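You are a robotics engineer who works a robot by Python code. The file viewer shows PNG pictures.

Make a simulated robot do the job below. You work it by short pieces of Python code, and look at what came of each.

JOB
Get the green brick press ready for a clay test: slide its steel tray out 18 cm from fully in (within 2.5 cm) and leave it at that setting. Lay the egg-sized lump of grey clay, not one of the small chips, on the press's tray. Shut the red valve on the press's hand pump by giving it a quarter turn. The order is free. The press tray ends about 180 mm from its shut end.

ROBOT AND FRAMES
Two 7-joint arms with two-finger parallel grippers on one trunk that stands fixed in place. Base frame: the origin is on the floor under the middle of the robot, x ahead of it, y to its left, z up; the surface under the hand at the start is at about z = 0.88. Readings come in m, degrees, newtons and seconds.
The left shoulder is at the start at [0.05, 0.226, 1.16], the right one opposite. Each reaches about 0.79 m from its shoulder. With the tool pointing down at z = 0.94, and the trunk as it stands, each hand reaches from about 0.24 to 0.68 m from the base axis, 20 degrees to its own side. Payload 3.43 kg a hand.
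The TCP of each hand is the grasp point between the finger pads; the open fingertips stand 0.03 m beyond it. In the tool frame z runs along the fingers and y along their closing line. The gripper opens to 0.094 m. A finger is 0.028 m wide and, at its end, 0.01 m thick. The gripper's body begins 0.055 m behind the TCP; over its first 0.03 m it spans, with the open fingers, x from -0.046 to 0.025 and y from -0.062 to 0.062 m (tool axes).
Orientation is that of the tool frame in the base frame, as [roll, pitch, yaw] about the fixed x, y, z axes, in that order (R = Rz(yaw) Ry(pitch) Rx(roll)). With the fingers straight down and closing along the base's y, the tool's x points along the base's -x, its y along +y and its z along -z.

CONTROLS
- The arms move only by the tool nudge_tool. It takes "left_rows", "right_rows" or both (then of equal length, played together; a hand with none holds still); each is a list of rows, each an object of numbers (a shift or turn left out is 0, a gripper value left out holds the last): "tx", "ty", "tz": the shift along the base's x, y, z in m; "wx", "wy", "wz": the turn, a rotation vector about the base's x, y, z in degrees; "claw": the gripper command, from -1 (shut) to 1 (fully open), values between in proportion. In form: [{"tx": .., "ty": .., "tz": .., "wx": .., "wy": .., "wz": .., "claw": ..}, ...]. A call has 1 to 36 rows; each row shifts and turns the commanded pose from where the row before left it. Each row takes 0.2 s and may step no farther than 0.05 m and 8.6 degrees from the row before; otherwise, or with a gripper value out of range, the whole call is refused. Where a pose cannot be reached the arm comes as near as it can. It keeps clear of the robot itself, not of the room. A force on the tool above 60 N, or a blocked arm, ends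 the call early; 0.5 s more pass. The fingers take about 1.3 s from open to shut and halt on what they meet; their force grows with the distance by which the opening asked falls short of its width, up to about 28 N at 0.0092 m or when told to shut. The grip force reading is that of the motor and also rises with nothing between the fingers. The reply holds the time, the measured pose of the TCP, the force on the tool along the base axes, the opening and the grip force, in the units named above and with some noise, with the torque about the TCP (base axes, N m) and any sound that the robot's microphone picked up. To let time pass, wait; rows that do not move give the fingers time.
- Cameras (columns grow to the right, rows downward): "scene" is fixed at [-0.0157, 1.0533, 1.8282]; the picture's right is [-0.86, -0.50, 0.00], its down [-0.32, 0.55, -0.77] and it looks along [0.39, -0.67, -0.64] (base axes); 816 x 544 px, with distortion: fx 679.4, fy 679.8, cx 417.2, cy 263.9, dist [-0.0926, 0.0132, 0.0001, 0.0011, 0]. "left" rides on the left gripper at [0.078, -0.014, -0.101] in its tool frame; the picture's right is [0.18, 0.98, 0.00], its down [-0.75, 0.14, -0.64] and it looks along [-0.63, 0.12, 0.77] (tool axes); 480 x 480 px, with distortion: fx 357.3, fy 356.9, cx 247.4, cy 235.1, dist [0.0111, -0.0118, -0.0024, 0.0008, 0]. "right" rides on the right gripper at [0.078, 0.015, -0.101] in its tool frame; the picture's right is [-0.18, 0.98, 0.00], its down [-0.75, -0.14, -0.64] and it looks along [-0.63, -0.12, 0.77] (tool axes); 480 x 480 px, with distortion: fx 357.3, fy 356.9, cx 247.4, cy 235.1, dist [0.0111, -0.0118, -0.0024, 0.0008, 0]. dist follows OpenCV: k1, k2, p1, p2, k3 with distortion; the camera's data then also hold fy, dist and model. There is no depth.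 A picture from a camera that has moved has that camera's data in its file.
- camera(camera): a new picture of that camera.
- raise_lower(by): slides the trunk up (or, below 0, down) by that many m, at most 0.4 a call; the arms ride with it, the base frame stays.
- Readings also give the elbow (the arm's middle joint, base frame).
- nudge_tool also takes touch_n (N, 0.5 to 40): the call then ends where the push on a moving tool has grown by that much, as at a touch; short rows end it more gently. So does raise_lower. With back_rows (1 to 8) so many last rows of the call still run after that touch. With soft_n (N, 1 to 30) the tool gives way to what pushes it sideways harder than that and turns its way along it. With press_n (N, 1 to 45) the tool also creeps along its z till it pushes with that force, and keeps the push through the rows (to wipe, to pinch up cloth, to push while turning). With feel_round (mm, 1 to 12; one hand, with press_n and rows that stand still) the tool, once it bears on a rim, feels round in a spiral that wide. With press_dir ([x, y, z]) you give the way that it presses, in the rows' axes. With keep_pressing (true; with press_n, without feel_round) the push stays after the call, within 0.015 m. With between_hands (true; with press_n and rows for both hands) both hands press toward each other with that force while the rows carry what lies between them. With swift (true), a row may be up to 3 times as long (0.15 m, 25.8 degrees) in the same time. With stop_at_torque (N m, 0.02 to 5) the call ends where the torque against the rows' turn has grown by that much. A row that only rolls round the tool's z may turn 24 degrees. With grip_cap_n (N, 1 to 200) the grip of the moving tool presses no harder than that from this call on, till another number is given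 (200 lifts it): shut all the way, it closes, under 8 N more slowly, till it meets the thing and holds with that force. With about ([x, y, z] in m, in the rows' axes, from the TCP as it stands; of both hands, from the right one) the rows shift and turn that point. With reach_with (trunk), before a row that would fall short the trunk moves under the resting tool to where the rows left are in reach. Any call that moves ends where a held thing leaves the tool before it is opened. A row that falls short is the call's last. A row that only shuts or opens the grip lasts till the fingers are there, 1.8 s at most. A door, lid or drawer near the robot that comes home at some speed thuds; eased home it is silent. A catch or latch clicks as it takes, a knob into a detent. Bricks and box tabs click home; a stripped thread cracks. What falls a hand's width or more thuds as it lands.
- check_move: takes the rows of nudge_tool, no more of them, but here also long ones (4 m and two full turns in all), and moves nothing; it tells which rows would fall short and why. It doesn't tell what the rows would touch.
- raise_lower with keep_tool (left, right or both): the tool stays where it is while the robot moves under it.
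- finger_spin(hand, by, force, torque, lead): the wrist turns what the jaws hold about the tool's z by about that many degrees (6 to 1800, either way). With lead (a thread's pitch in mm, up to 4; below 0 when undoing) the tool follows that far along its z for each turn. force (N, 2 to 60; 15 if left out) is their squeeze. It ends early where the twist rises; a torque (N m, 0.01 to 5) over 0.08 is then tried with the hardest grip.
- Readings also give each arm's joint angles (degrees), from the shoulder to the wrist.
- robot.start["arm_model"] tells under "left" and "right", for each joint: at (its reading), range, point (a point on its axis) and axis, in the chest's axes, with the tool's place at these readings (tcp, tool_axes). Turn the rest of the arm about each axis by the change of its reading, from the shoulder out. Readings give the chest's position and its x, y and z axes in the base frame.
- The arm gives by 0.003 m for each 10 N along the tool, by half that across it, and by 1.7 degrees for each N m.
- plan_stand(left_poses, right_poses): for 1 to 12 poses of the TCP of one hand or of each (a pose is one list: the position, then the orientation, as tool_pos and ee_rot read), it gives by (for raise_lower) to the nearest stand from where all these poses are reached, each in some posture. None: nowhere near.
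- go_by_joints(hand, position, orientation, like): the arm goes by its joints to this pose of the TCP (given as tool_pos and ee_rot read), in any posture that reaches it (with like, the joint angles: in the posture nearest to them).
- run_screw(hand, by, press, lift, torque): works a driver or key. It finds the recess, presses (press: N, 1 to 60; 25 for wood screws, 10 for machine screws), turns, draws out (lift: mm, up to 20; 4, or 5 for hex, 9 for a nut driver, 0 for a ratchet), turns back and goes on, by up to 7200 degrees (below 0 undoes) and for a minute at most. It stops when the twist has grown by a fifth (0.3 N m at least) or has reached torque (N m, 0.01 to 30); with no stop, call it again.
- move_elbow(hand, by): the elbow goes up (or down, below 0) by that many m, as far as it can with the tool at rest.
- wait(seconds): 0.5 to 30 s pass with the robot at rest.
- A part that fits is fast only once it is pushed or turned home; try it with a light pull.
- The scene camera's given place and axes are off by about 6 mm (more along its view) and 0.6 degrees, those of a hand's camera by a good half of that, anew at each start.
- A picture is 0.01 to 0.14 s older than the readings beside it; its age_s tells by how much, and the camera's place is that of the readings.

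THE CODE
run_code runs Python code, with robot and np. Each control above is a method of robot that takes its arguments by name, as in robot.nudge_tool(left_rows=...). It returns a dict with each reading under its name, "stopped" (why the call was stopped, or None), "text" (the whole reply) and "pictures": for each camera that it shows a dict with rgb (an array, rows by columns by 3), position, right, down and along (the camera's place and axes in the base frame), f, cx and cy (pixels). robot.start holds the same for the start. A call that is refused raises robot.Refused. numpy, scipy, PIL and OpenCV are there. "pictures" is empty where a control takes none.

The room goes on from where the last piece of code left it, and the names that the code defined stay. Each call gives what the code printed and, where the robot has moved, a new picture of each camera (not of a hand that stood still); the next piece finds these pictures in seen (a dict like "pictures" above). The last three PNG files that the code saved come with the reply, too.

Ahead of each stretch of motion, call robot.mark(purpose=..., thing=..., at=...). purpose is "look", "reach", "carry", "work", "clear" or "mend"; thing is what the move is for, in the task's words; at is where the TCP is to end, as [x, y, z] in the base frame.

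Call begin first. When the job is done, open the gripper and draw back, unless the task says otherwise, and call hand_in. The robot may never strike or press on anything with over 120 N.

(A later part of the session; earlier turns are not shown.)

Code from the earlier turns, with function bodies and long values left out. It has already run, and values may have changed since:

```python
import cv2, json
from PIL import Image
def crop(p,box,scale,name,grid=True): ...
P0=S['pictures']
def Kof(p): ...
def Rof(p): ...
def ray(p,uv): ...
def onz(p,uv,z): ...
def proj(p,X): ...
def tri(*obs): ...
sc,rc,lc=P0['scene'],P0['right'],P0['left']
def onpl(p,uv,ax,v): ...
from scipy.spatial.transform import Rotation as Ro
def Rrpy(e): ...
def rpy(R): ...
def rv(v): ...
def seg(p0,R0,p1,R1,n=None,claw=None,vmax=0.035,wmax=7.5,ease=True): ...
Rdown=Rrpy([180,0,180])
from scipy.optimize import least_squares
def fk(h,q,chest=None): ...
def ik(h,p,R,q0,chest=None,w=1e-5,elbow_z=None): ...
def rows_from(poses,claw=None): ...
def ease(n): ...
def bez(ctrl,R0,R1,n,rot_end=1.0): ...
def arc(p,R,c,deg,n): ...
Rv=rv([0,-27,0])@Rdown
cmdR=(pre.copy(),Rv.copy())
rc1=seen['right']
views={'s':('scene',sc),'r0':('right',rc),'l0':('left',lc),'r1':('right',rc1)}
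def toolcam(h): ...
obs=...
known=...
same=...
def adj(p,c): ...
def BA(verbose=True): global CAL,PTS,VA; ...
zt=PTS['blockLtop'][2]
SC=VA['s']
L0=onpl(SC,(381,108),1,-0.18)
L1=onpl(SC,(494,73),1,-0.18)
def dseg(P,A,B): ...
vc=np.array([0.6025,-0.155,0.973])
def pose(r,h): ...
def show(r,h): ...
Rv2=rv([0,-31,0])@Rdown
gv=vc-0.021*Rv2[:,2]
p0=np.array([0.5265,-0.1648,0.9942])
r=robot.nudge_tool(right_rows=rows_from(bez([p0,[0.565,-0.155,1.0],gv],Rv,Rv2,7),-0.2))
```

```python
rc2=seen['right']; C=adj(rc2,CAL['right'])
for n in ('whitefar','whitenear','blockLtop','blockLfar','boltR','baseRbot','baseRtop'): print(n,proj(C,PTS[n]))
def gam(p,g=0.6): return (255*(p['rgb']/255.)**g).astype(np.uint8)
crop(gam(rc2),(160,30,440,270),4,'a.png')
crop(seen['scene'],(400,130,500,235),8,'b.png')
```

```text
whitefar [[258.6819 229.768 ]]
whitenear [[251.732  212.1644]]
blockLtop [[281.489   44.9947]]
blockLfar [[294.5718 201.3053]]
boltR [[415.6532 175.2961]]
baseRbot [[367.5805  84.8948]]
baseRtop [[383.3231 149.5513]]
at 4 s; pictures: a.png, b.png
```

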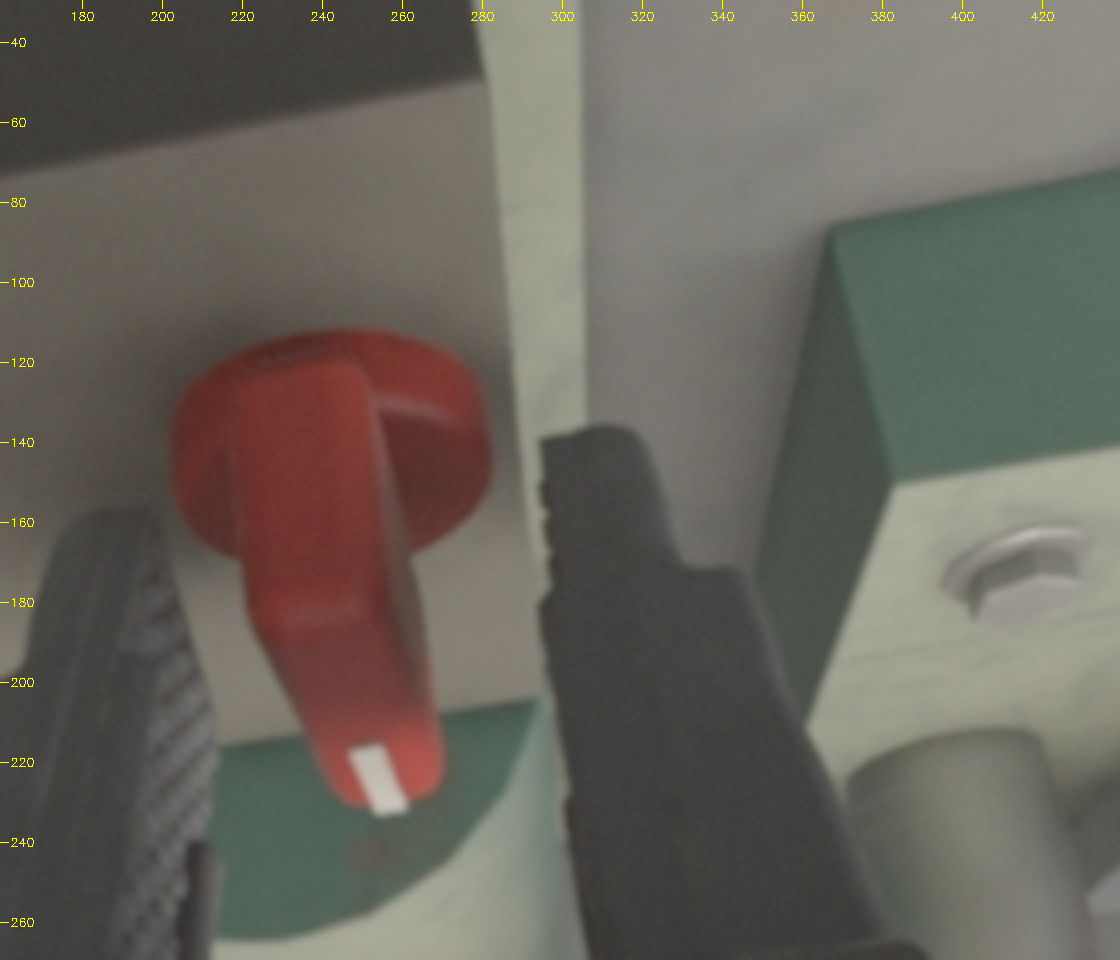

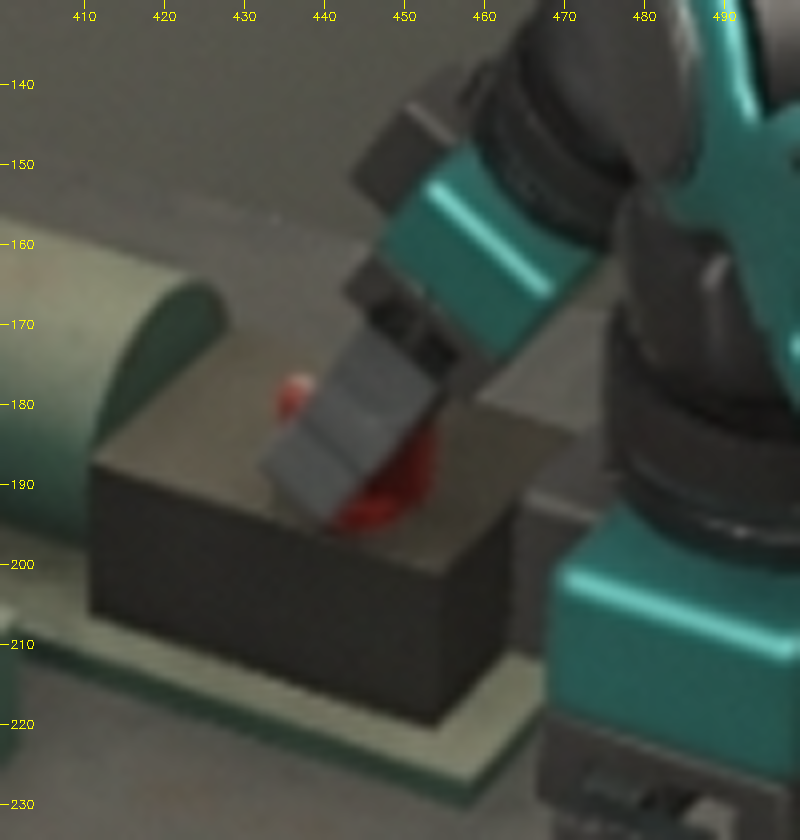

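```python
views['r2']=('right',rc2)
for n,uv in dict(whitefar=(257.5,232.5),whitenear=(251,216),blockLtop=(280.5,48.7),blockLfar=(294,203.5),baseRbot=(367,86),baseRtop=(382.5,151)).items(): obs[n]['r2']=uv
obs['blockRtop']={'r1':(138.5,184.3),'r2':(21.5,102.5)}
BA()
zt=PTS['blockLtop'][2]
for dz in (0.006,0.007,0.008):
    print(np.mean([onz(VA['r1'],uv,zt+dz) for uv in [(253,215),(310,209)]],0),np.mean([onz(VA['r2'],uv,zt+dz) for uv in [(203,150),(282.5,145)]],0))
print(VA['r2']['position']-C['position'])
```

```text
13.546138836107282 {'scene': array([ 0.0006,  0.0029, -0.0001, -0.0103, -0.0059,  0.006 ]), 'left': array([-0.0011, -0.0004, -0.0005,  0.0018,  0.0062, -0.0019]), 'right': array([-0.0017, -0.    ,  0.003 ,  0.0056,  0.0013,  0.001 ])}
boltR [ 0.7021 -0.0554  0.9336] {'s': 0.2, 'r0': 0.7, 'r1': 0.2}
baseRtop [ 0.6734 -0.0802  0.9266] {'s': 0.3, 'r0': 0.4, 'r2': 0.1}
baseRbot [ 0.6726 -0.0799  0.8791] {'s': 0.2, 'r0': 0.3, 'r1': 0.3, 'r2': 0.3}
railRrootL [0.6719 0.0542 0.9272] {'s': 0.2, 'r0': 0.3}
railRrootR [0.6709 0.0233 0.9273] {'s': 0.3, 'r0': 0.3}
railRtipLtop [0.4427 0.0534 0.9271] {'s': 0.2, 'r0': 0.1, 'l0': 0.2}
railRtipLbot [0.4431 0.0531 0.8794] {'s': 0.2, 'r0': 0.2, 'l0': 0.2}
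railRtipRbot [0.4432 0.0242 0.8792] {'r0': 0.1, 'l0': 0.2}
whitefar [ 0.6247 -0.1553  0.9837] {'s': 0.2, 'r0': 0.4, 'r1': 0.3, 'r2': 0.2}
whitenear [ 0.6042 -0.1552  0.9837] {'s': 0.0, 'r0': 0.1, 'r1': 0.4, 'r2': 0.3}
blockLtop [ 0.563  -0.1359  0.9471] {'s': 0.1, 'r0': 0.6, 'r1': 0.2, 'r2': 0.1}
blockLbot [ 0.563  -0.1358  0.8906] {'s': 0.3, 'r0': 0.5, 'r1': 0.2}
blockLfar [ 0.6827 -0.1363  0.9473] {'s': 0.4, 'r0': 0.2, 'r1': 0.2, 'r2': 0.1}
plateLtop [ 0.5424 -0.1207  0.8898] {'s': 0.1, 'r0': 0.7, 'r1': 0.3}
plateLbot [ 0.5426 -0.1208  0.8792] {'s': 0.2, 'r0': 0.1, 'r1': 0.1}
plateRtop [ 0.5422 -0.2391  0.8902] {'r0': 0.2, 'r1': 0.1}
railLtipLtop [0.4421 0.2726 0.9272] {'s': 0.1, 'l0': 0.3}
railLtipRtop [0.443  0.2443 0.9267] {'s': 0.3, 'l0': 0.5}
railLtipLbot [0.4428 0.2723 0.8794] {'s': 0.1, 'l0': 0.2}
baseLbot [0.6739 0.3776 0.8792] {'s': 0.1, 'l0': 0.5}
lumpA [0.3963 0.5628 0.9069] {'s': 0.0, 'l0': 0.1}
lumpB [0.4286 0.606  0.9133] {'s': 0.0, 'l0': 0.0}
lumpD [0.4133 0.6038 0.8784] {'s': 0.0, 'l0': 0.1}
lumpE [0.4009 0.5738 0.8786] {'s': 0.0, 'l0': 0.1}
trayFRtop [0.7192 0.0011 0.9486] {'s': 0.2, 'r1': 0.2}
blockRtop [ 0.5633 -0.2247  0.9469] {'r1': 0.0, 'r2': 0.0}
[ 0.6061 -0.155   0.9531] [ 0.6034 -0.1554  0.9531]
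[ 0.6041 -0.155   0.9541] [ 0.6019 -0.1552  0.9541]
[ 0.6021 -0.155   0.9551] [ 0.6004 -0.155   0.9551]
[-0.0002  0.0004 -0.0008]
at 4 s; pictures: none, as the robot has not moved
```

```python
r=robot.nudge_tool(right_rows=[{'tx':0.0006,'ty':-0.0008,'claw':-1},{'claw':-1},{},{},{}]); show(r,'right'); r3=r
```

```text
stopped: None
clock: 6.1
right_tool_pos: [0.5912, -0.1556, 0.9915]
right_ee_rot: [179.9, 30.7, 179.8]
right_wrist_force: [0.0, -2.4, 1.5]
right_mean force: [0.02, -1.52, 0.65]
right_wrist_torque: [-0.04, 0.02, -0.05]
right_width: 0.0174
right_gripper_force: 28.0
right_joint angles: [91.0, 35.3, -92.4, 90.4, -115.5, 71.4, -119.9]
right_elbow: [0.3087, -0.3856, 1.1647]
right joints allow a turn about the tool's z of: [320.0, -50.0]
chest position: [-0.0002, -0.0015, 1.1614]
at 6 s; pictures: scene, right
```

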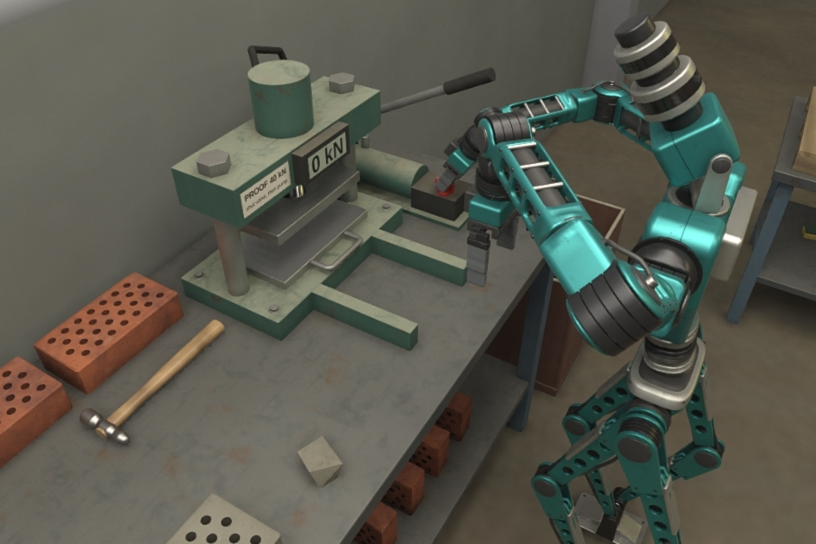

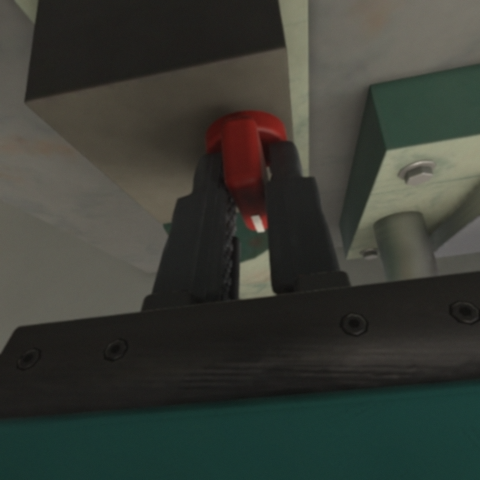

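```python
p,R=pose(r,'right'); p=np.array([0.5910,-0.1553,0.9917])
vc=np.array([0.6027,-0.1553,0.973]); ab=vc-p
steps=[2,3,4,5]+[6]*10+[5,4,3,2,2]; print(sum(steps))
rows=[{'wz':-float(s)} for s in steps]
robot.mark(purpose='work',thing='red valve',at=[float(x) for x in vc+rv([0,0,-90])@(p-vc)])
r=robot.nudge_tool(right_rows=rows,about=[float(x) for x in ab],stop_at_torque=0.45); show(r,'right'); r4=r
```

```text
90
stopped: stopped in row 3 (right hand): the torque grew by the amount asked; the commanded pose is now the measured one
clock: 7.2
right_tool_pos: [0.5915, -0.1558, 0.9915]
right_ee_rot: [179.9, 30.8, 175.5]
right_wrist_force: [-0.3, -0.2, -0.4]
right_wrist_torque: [0.03, 0.01, -0.12]
right_width: 0.0176
right_gripper_force: 27.3
right_joint angles: [91.1, 34.2, -92.6, 89.9, -116.6, 73.4, -115.3]
right_elbow: [0.3121, -0.3801, 1.1639]
right joints allow a turn about the tool's z of: [320.0, -60.0]
chest position: [-0.0002, -0.0014, 1.1613]
stopped in row 3 (right hand): the torque grew by the amount asked; the commanded pose is now the measured one
at 7 s; pictures: scene, right
```

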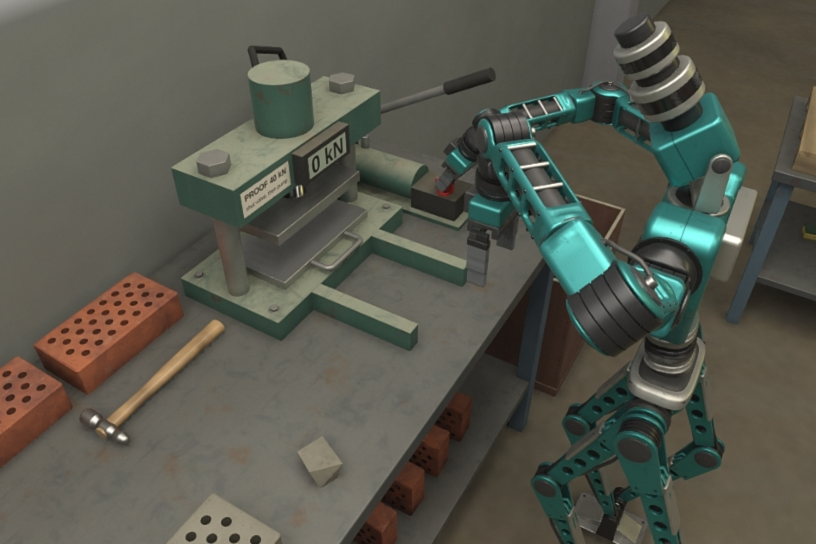

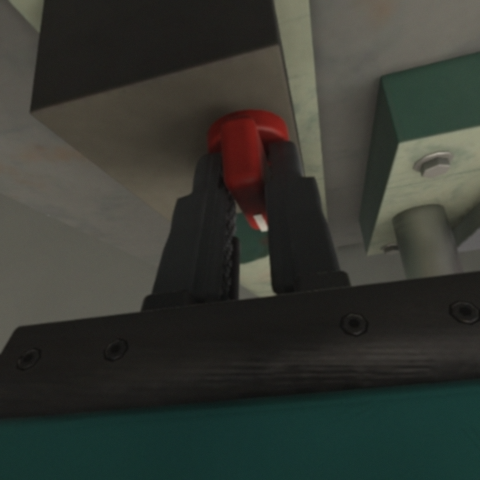

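```python
rc3=r3['pictures']['right'];rc4=seen['right']
def wing_yaw(p):
    C=adj(p,CAL['right']); im=p['rgb'].astype(float)
    # top-down resample at the wing's top
    s=0.0002;n=400
    gx,gy=np.meshgrid(vc[0]+(np.arange(n)-n/2)*s,vc[1]-(np.arange(n)-n/2)*s)
    uv=proj(C,np.c_[gx.ravel(),gy.ravel(),np.full(n*n,0.9837)]).reshape(n,n,2).astype(np.float32)
    o=cv2.remap(p['rgb'],uv[...,0],uv[...,1],cv2.INTER_CUBIC)
    m=(o[...,1]>95)&(o[...,0].astype(int)>o[...,1].astype(int)+3)&(np.hypot(gx-vc[0],gy-vc[1])<0.026)
    k,lab,st,ce=cv2.connectedComponentsWithStats(m.astype(np.uint8)); m=lab==(1+np.argmax(st[1:,4]))
    X=np.c_[gx[m],gy[m]];u,sv,vt=np.linalg.svd(X-X.mean(0),full_matrices=False)
    print(X.mean(0),np.degrees(np.arctan(vt[0,1]/vt[0,0])),m.sum());return o
Image.fromarray(np.hstack([wing_yaw(p) for p in (rc2,rc3,rc4)])).save('a.png')
Image.fromarray(cv2.resize(np.hstack([gam(p)[95:250,185:310] for p in (rc3,rc4)]),None,fx=6,fy=6,interpolation=cv2.INTER_CUBIC)).save('b.png')
```

```text
Traceback (most recent call last):
  File "code17", line 2, in <module>
    rc3=r3['pictures']['right'];rc4=seen['right']
        ~~~~~~~~~~~~~~^^^^^^^^^
KeyError: 'right'
at 7 s; pictures: none, as the robot has not moved
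```

```python
rc4=robot.camera(camera='right')['pictures']['right']
def wing_yaw(p):
    C=adj(p,CAL['right'])
    s=0.0002;n=400
    gx,gy=np.meshgrid(vc[0]+(np.arange(n)-n/2)*s,vc[1]-(np.arange(n)-n/2)*s)
    uv=proj(C,np.c_[gx.ravel(),gy.ravel(),np.full(n*n,0.9837)]).reshape(n,n,2).astype(np.float32)
    o=cv2.remap(p['rgb'],uv[...,0],uv[...,1],cv2.INTER_CUBIC)
    m=(o[...,1]>95)&(o[...,0].astype(int)>o[...,1].astype(int)+3)&(np.hypot(gx-vc[0],gy-vc[1])<0.026)
    k,lab,st,ce=cv2.connectedComponentsWithStats(m.astype(np.uint8))
    if k>1:
        m=lab==(1+np.argmax(st[1:,4]))
        X=np.c_[gx[m],gy[m]];u,sv,vt=np.linalg.svd(X-X.mean(0),full_matrices=False)
        print(X.mean(0),np.degrees(np.arctan(vt[0,1]/vt[0,0])),m.sum())
    return o
Image.fromarray(np.hstack([wing_yaw(p) for p in (rc2,rc4)])).save('a.png')
Image.fromarray(cv2.resize(np.hstack([gam(p)[95:250,185:310] for p in (rc2,rc4)]),None,fx=6,fy=6,interpolation=cv2.INTER_CUBIC)).save('b.png')
```

```text
[ 0.6166 -0.1558] 0.455073721254083 1659
[ 0.6183 -0.1569] -1.826404354742001 1624
at 7 s; pictures: a.png, b.png
```

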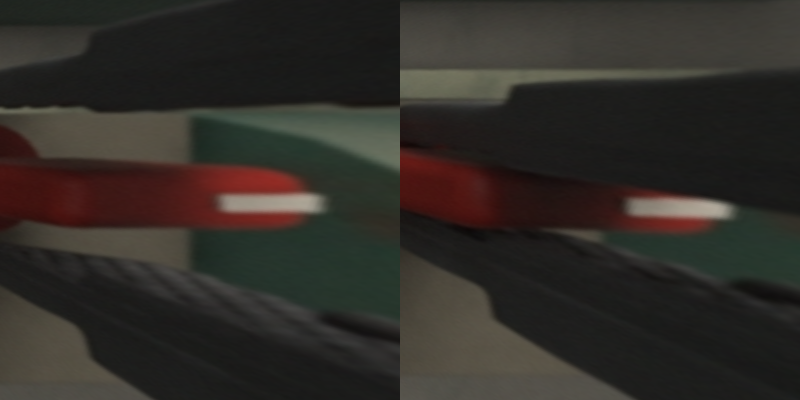

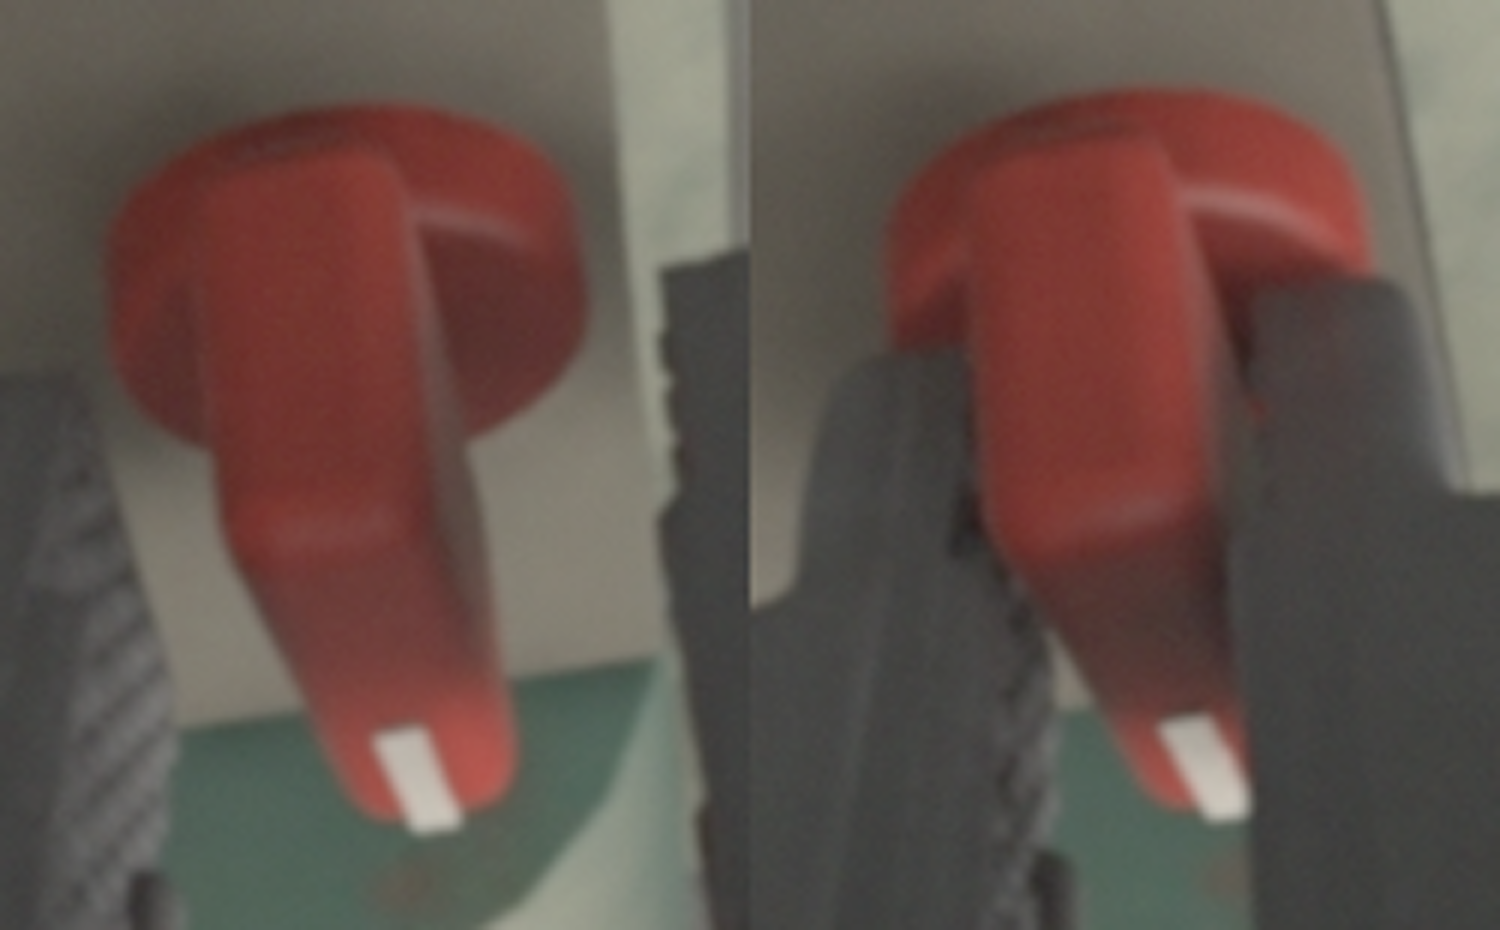

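```python
r=robot.wait(seconds=0.5); show(r,'right')
for i in range(3):
    p_=robot.camera(camera='right')['pictures']['right']; o=wing_yaw(p_); print(p_['position'],p_['along'])
rc5=p_
crop(gam(rc5),(170,90,350,310),5,'a.png')
```

```text
stopped: None
clock: 7.8
right_tool_pos: [0.5915, -0.1558, 0.9915]
right_ee_rot: [179.9, 30.8, 175.5]
right_wrist_force: [1.6, -1.0, 0.0]
right_mean force: [0.24, -0.54, -0.05]
right_wrist_torque: [0.04, -0.01, -0.13]
right_width: 0.0174
right_gripper_force: 28.0
right_joint angles: [91.1, 34.2, -92.6, 89.9, -116.6, 73.4, -115.3]
right_elbow: [0.3136, -0.3832, 1.1647]
chest position: [-0.0002, -0.0013, 1.1614]
[ 0.6182 -0.1569] -1.9723760929781267 1680
[ 0.4747 -0.1317  1.0401] [ 0.9221 -0.1898 -0.3373]
[ 0.6182 -0.1568] -1.7980806159712637 1709
[ 0.4747 -0.1317  1.0401] [ 0.9221 -0.1898 -0.3373]
[ 0.6184 -0.1569] -1.8983654003417714 1642
[ 0.4747 -0.1317  1.0401] [ 0.9221 -0.1898 -0.3373]
at 8 s; pictures: scene, a.png
```

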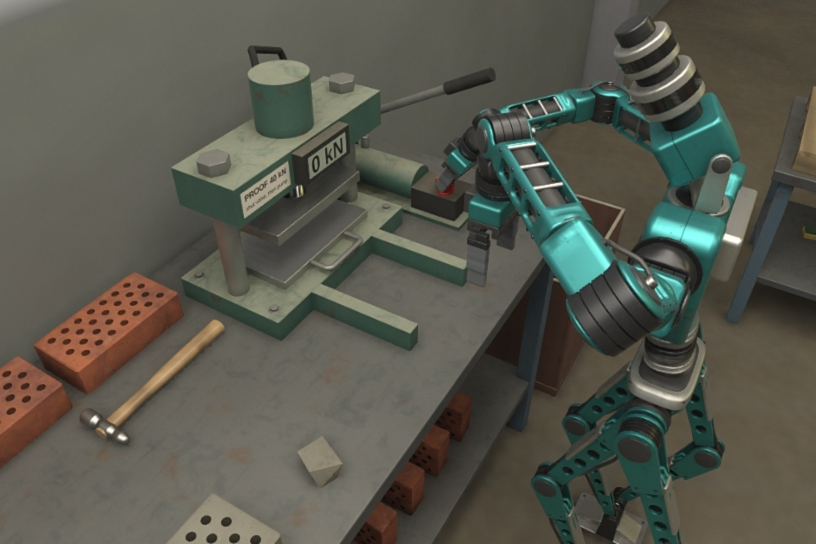

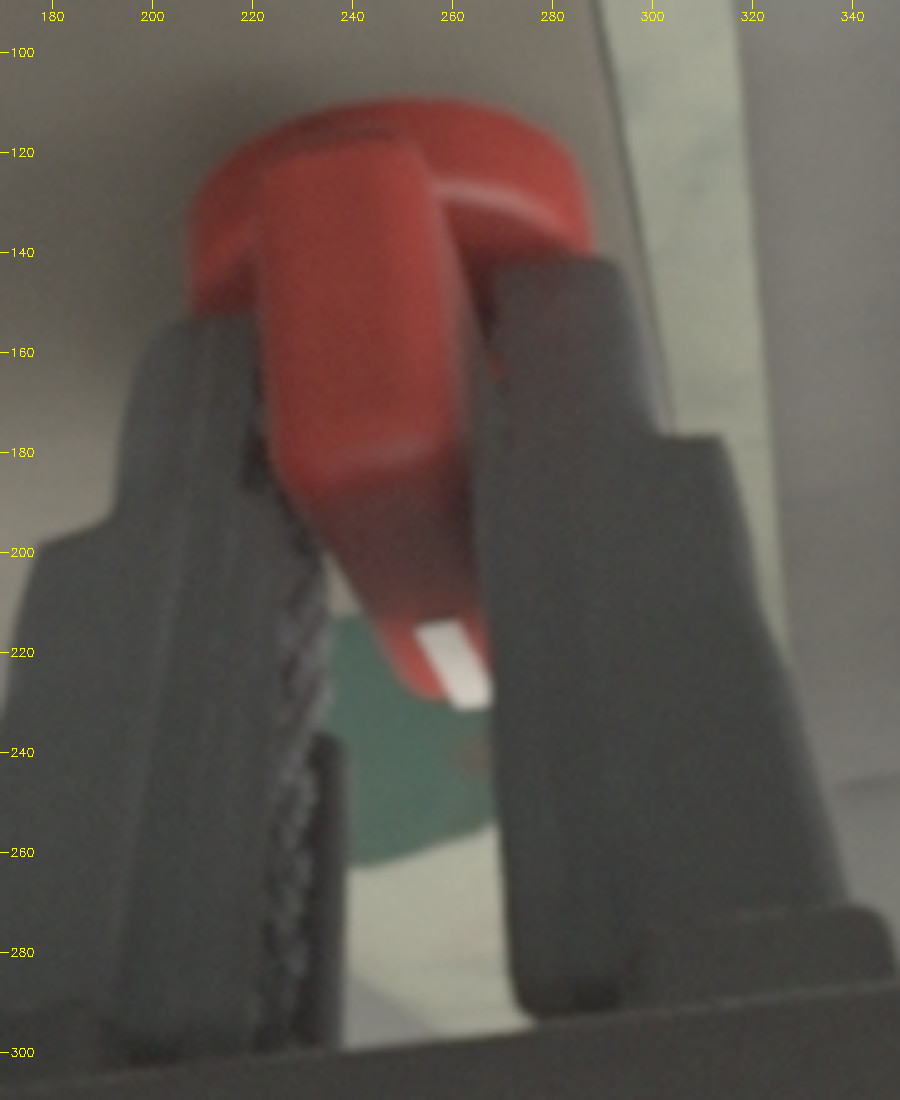

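```python
p=np.array([0.5912,-0.1552,0.9916]); ab=vc-p
steps=[2,3,4,5,5,5,5,3.5,2]
rows=[{'wz':float(s)} for s in steps]
print(robot.check_move(right_rows=rows_from(arc(p,Rv2,vc,34.5,7)))['text'])
robot.mark(purpose='work',thing='red valve',at=[float(x) for x in vc+rv([0,0,34.5])@(p-vc)])
r=robot.nudge_tool(right_rows=rows,about=[float(x) for x in ab],stop_at_torque=0.35); show(r,'right'); r5=r
```

```text
every row is in reach
stopped: stopped in row 5 (right hand): the torque grew by the amount asked; the commanded pose is now the measured one
clock: 9.0
right_tool_pos: [0.5932, -0.1547, 0.9924]
right_ee_rot: [-179.9, 30.7, -177.2]
right_wrist_force: [0.5, 1.2, -0.3]
right_wrist_torque: [-0.01, 0.0, -0.21]
right_width: 0.0174
right_gripper_force: 28.2
right_joint angles: [90.8, 35.8, -92.1, 90.2, -114.5, 70.1, -123.6]
right_elbow: [0.3077, -0.3856, 1.1619]
right joints allow a turn about the tool's z of: [330.0, -50.0]
chest position: [-0.0001, -0.0012, 1.1613]
stopped in row 5 (right hand): the torque grew by the amount asked; the commanded pose is now the measured one
at 9 s; pictures: scene, right
```

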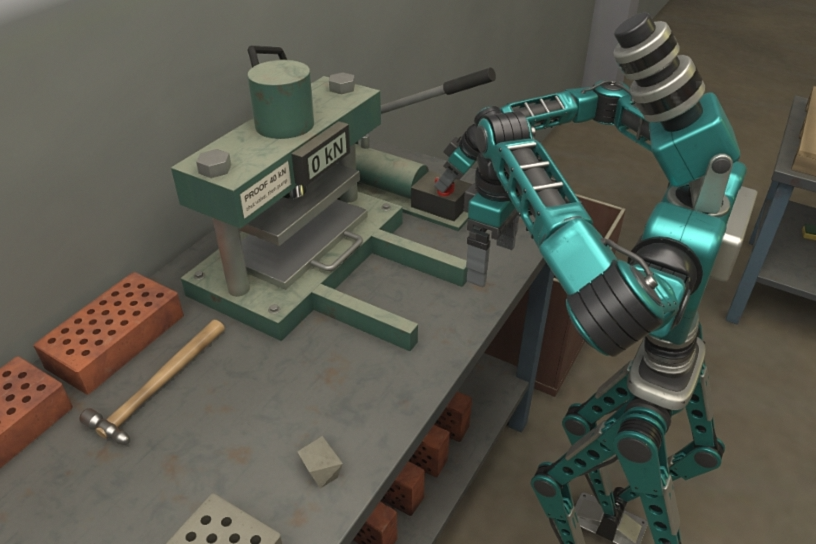

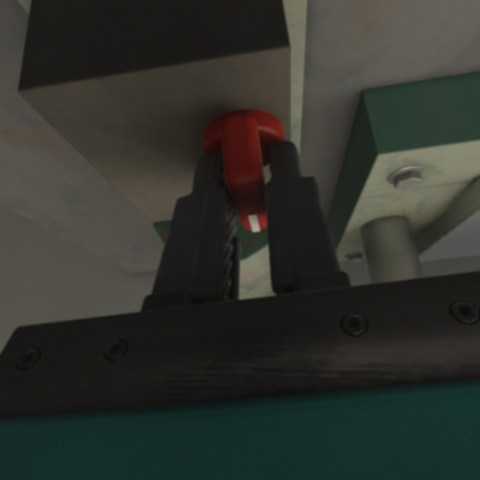

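```python
rc6=seen['right']
Image.fromarray(np.hstack([wing_yaw(p) for p in (rc2,rc5,rc6)])).save('a.png')
for i in range(2): wing_yaw(robot.camera(camera='right')['pictures']['right'])
Image.fromarray(cv2.resize(np.hstack([gam(p)[95:250,185:310] for p in (rc5,rc6)]),None,fx=6,fy=6,interpolation=cv2.INTER_CUBIC)).save('b.png')
print(r5['text'])
```

```text
[ 0.6166 -0.1558] 0.455073721254083 1659
[ 0.6184 -0.1569] -1.8983654003417714 1642
[ 0.6126 -0.1558] 0.4527354885191153 1484
[ 0.6125 -0.1558] 0.5115624406613893 1631
[ 0.6124 -0.1558] 0.6119906637661368 1537
clock: 9.0
left_tool_pos: [0.2857, 0.2931, 1.2028]
left_ee_rot: [-179.9, -0.1, 179.9]
left_wrist_force: [0.2, 0.9, -0.3]
left_wrist_torque: [0.01, 0.01, 0.01]
left_width: 0.0942
left_gripper_force: 0.0
left_joint angles: [1.0, 121.8, 33.5, 119.0, -45.2, 99.6, -137.5]
left_elbow: [0.0634, 0.4779, 1.3308]
right_tool_pos: [0.5932, -0.1547, 0.9924]
right_ee_rot: [-179.9, 30.7, -177.2]
right_wrist_force: [0.5, 1.2, -0.3]
right_wrist_torque: [-0.01, 0.0, -0.21]
right_width: 0.0174
right_gripper_force: 28.2
right_joint angles: [90.8, 35.8, -92.1, 90.2, -114.5, 70.1, -123.6]
right_elbow: [0.3077, -0.3856, 1.1619]
right joints allow a turn about the tool's z of: [330.0, -50.0]
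trunk travel left (down, up): [-0.188, 0.079]
chest position: [-0.0001, -0.0012, 1.1613]
chest axes: [[1.0, -0.0001, -0.0001], [0.0001, 1.0, -0.0002], [0.0001, 0.0002, 1.0]]
stopped in row 5 (right hand): the torque grew by the amount asked; the commanded pose is now the measured one
at 9 s; pictures: a.png, b.png
```

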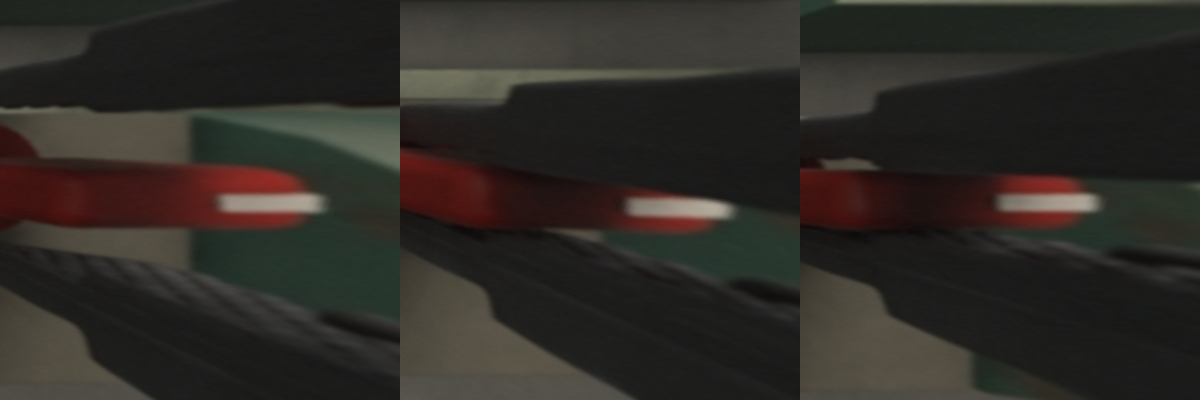

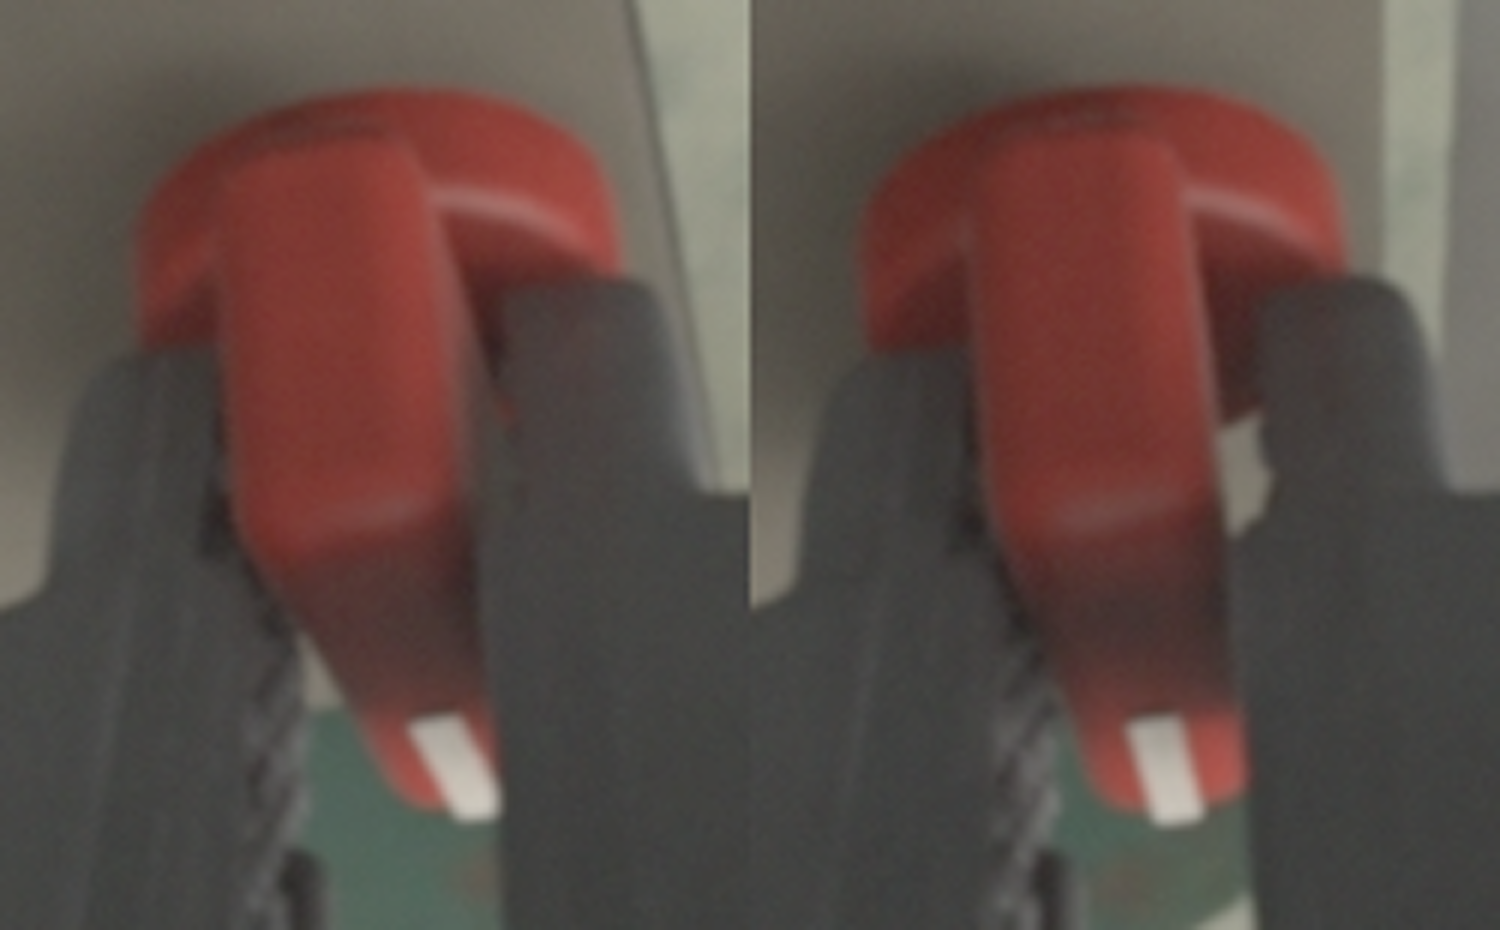

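```python
ab=rv([0,0,2.8])@np.array([0.0112,0,-0.0186])
rows=[{'wz':-float(s)} for s in [1.5,2,2,2.3,2.5,2.5,2.5,2.5]]
robot.mark(purpose='work',thing='red valve',at=[0.6027,-0.144,0.9916])
r=robot.nudge_tool(right_rows=rows,about=[float(x) for x in ab],stop_at_torque=1.05); show(r,'right'); r6=r
for i in range(2): wing_yaw(robot.camera(camera='right')['pictures']['right'])
```

```text
stopped: None
clock: 11.4
right_tool_pos: [0.5937, -0.1545, 0.9924]
right_ee_rot: [180.0, 30.9, 166.9]
right_wrist_force: [0.8, -7.4, 1.8]
right_wrist_torque: [0.11, 0.02, 0.63]
right_width: 0.0175
right_gripper_force: 28.6
right_joint angles: [91.3, 31.3, -92.8, 88.0, -118.3, 78.1, -106.5]
right_elbow: [0.3209, -0.3684, 1.1679]
right joints allow a turn about the tool's z of: [310.0, -70.0]
chest position: [0.0004, -0.0003, 1.1599]
[ 0.6145 -0.1576] -10.304621437314252 1373
[ 0.6144 -0.1576] -10.040052795284906 1425
at 11 s; pictures: scene, right
```

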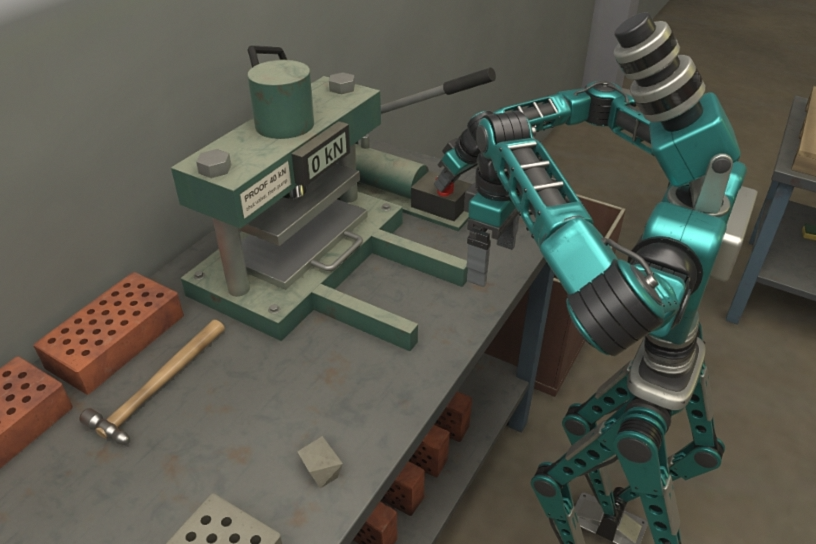

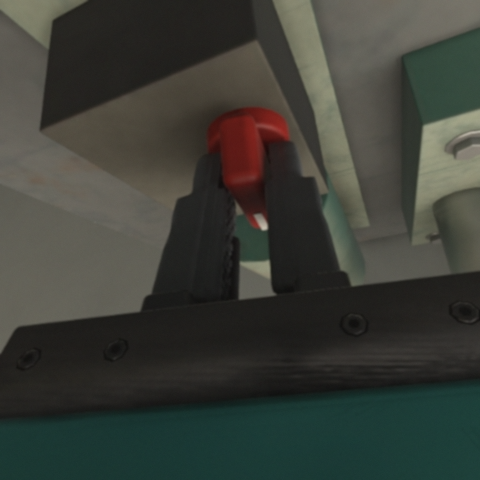

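```python
ab=rv([0,0,-14])@np.array([0.0112,0,-0.0186])
steps=[2,3]+[4]*16+[3,2.5,2,1.5,1.5]; print(sum(steps))
rows=[{'wz':-float(s)} for s in steps]
for k in range(4): rows[k].update(tx=-0.00025,ty=-0.00025)
r=robot.nudge_tool(right_rows=rows,about=[float(x) for x in ab],stop_at_torque=0.55); show(r,'right'); r7=r
for i in range(2): wing_yaw(robot.camera(camera='right')['pictures']['right'])
```

```text
79.5
stopped: None
clock: 16.3
right_tool_pos: [0.5995, -0.1472, 0.9911]
right_ee_rot: [-179.5, 31.1, 87.1]
right_wrist_force: [-16.2, -9.6, -0.4]
right_wrist_torque: [-0.01, 0.01, 0.54]
right_width: 0.0175
right_gripper_force: 28.2
right_joint angles: [89.8, -1.4, -91.5, 32.9, -114.1, 107.7, -56.6]
right_elbow: [0.3524, -0.1971, 1.1579]
right joints allow a turn about the tool's z of: [230.0, -110.0]
chest position: [-0.0024, 0.0001, 1.16]
[ 0.5994 -0.1704] 89.12751240679881 1500
[ 0.5994 -0.1704] 89.07708389743506 1506
at 16 s; pictures: scene, right
```

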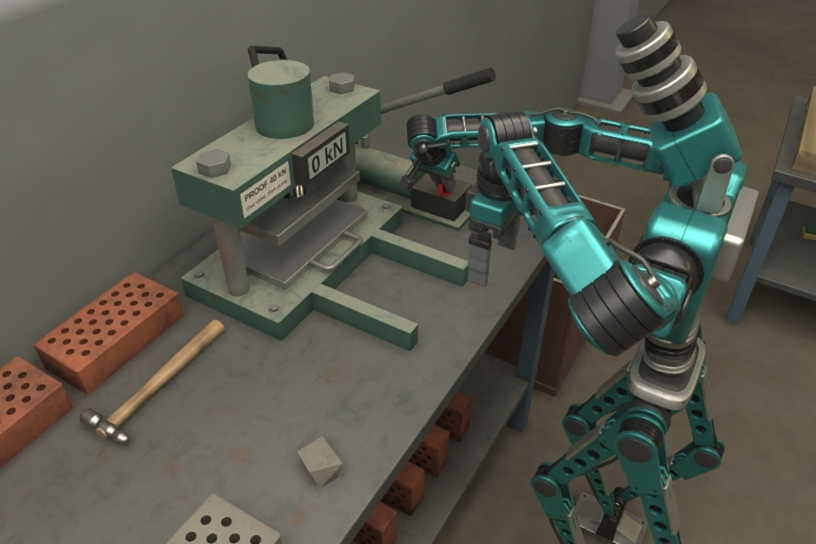

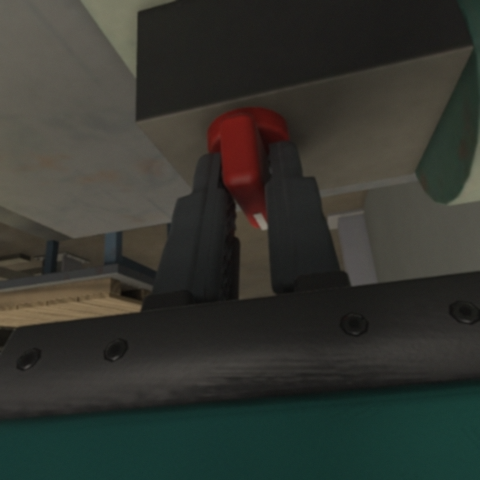

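```python
rc7=seen['right']
p=np.array([0.6005,-0.146,0.9912]);R=rv([0,0,-91])@Rv2
pe=np.array([0.40,-0.21,1.04]);Re=rv([0,0,-40])@rv([0,-20,0])@Rdown
p1=p+[0,0.02,0.036]
rows0=[{'tx':-0.001,'ty':-0.0005,'wz':1.75,'claw':-0.1},{'tx':-0.001,'ty':-0.0005,'wz':1.75,'claw':-0.1},{},{}]
poses=[(p,R),(p+(p1-p)*0.2,R),(p+(p1-p)*0.6,R)]+bez([p1,p1+[-0.03,0.015,0.02],[0.48,-0.13,1.04],pe],R,Re,11)
print([round(dseg(a-0.19*b[:,2],L0,L1),3) for a,b in poses])
rows=rows0+rows_from(poses)
c=robot.check_move(right_rows=rows)['text'];print(c)
assert 'every row' in c
robot.mark(purpose='clear',thing='red valve',at=[float(x) for x in pe])
r=robot.nudge_tool(right_rows=rows); show(r,'right'); r8=r
```

```text
[np.float64(0.14), np.float64(0.142), np.float64(0.147), np.float64(0.153), np.float64(0.154), np.float64(0.154), np.float64(0.149), np.float64(0.142), np.float64(0.133), np.float64(0.128), np.float64(0.129), np.float64(0.135), np.float64(0.146), np.float64(0.157), np.float64(0.164)]
every row is in reach
stopped: None
clock: 20.3
right_tool_pos: [0.4005, -0.2079, 1.0414]
right_ee_rot: [179.8, 20.1, 140.6]
right_wrist_force: [0.8, 0.7, 0.9]
right_wrist_torque: [0.03, -0.01, 0.02]
right_width: 0.0424
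right_gripper_force: 0.0
right_joint angles: [109.5, 49.7, -99.3, 125.1, -95.0, 95.4, -66.9]
right_elbow: [0.2508, -0.4435, 1.2271]
right joints allow a turn about the tool's z of: [240.0, -100.0]
chest position: [-0.0003, 0.0002, 1.1598]
at 20 s; pictures: scene, right
```

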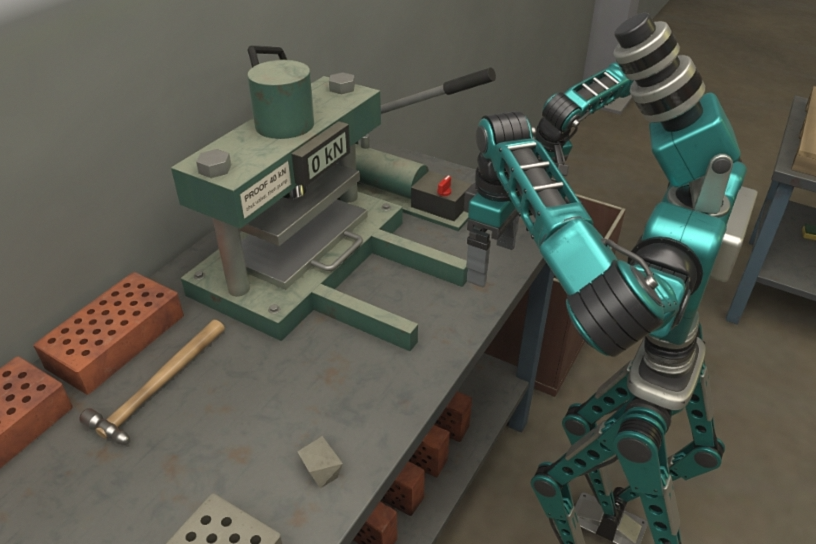

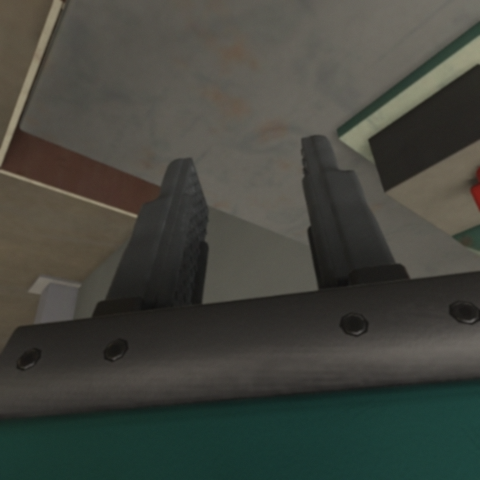

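```python
def avgpic(cam,n=6):
    ps=[robot.camera(camera=cam)['pictures'][cam] for i in range(n)]
    p=dict(ps[-1]);p['rgb']=np.mean([q['rgb'] for q in ps],0).round().astype(np.uint8);return p
sa=avgpic('scene')
print('tray FL',onz(SC,(284.5,282),0.9486),'FR',onz(SC,(366,209.5),0.9486))
print('tray FL bottom',onpl(SC,(285,288),0,0.7195))
print('handle roots',onpl(SC,(311,261.3),0,0.7195),onpl(SC,(344,232),0,0.7195))
for z in (0.938,0.94,0.942): print(z,[onz(SC,uv,z) for uv in [(336.7,262.3),(346.3,253.3),(355,245)]],[onz(VA['r0'],uv,z) for uv in [(378,261.5),(390,260),(362.5,280)]])
print('beam',onpl(SC,(233,190),1,0.378),onpl(SC,(239,227),1,0.378),onpl(SC,(171,167),1,0.378),onpl(SC,(181,277),1,0.378))
print('disp',onpl(SC,(291,153),0,0.722),onpl(SC,(301,156),1,0.222),onpl(SC,(305,184),1,0.222))
print('platen',onpl(SC,(278,235),1,0.29),onpl(SC,(278.5,244.5),1,0.29),onpl(SC,(358,170),1,0.01))
print('column',onz(SC,(238,288.5),0.927))
print('valve',onz(SC,(448.5,175.5),0.9837))
crop(sa,(225,195,385,300),8,'a.png')
crop(sa,(420,160,480,210),12,'b.png')
print(proj(SC,[[0.6027,-0.1565,0.9837],[0.6027,-0.177,0.9837]]))
crop(gam(rc),(330,235,420,300),12,'c.png')
```

```text
tray FL [0.7187 0.2968 0.9486] FR [0.7193 0.0015 0.9486]
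tray FL bottom [0.7195 0.2971 0.9327]
handle roots [0.7195 0.2094 0.9408] [0.7195 0.0894 0.9405]
0.938 [array([0.6736, 0.182 , 0.938 ]), array([0.6737, 0.1468, 0.938 ]), array([0.6741, 0.1134, 0.938 ])] [array([0.6745, 0.1085, 0.938 ]), array([0.6746, 0.1231, 0.938 ]), array([0.7057, 0.0903, 0.938 ])]
0.94 [array([0.672, 0.184, 0.94 ]), array([0.6722, 0.1488, 0.94  ]), array([0.6726, 0.1155, 0.94  ])] [array([0.6724, 0.1079, 0.94  ]), array([0.6725, 0.1223, 0.94  ]), array([0.7034, 0.0897, 0.94  ])]
0.942 [array([0.6705, 0.186 , 0.942 ]), array([0.6706, 0.1509, 0.942 ]), array([0.671 , 0.1176, 0.942 ])] [array([0.6703, 0.1073, 0.942 ]), array([0.6703, 0.1216, 0.942 ]), array([0.7011, 0.0892, 0.942 ])]
beam [0.7268 0.378  1.208 ] [0.7291 0.378  1.1304] [0.8746 0.378  1.2085] [0.9299 0.378  0.9295]
disp [0.722  0.2281 1.2062] [0.7042 0.222  1.2021] [0.7018 0.222  1.1427]
platen [0.7239 0.29   1.0587] [0.7263 0.29   1.0351] [0.7298 0.01   1.0542]
column [0.8054 0.3424 0.927 ]
valve [ 0.601  -0.1738  0.9837]
[[444.3933 178.6578]
 [448.5096 174.7064]]
at 20 s; pictures: a.png, b.png, c.png
```

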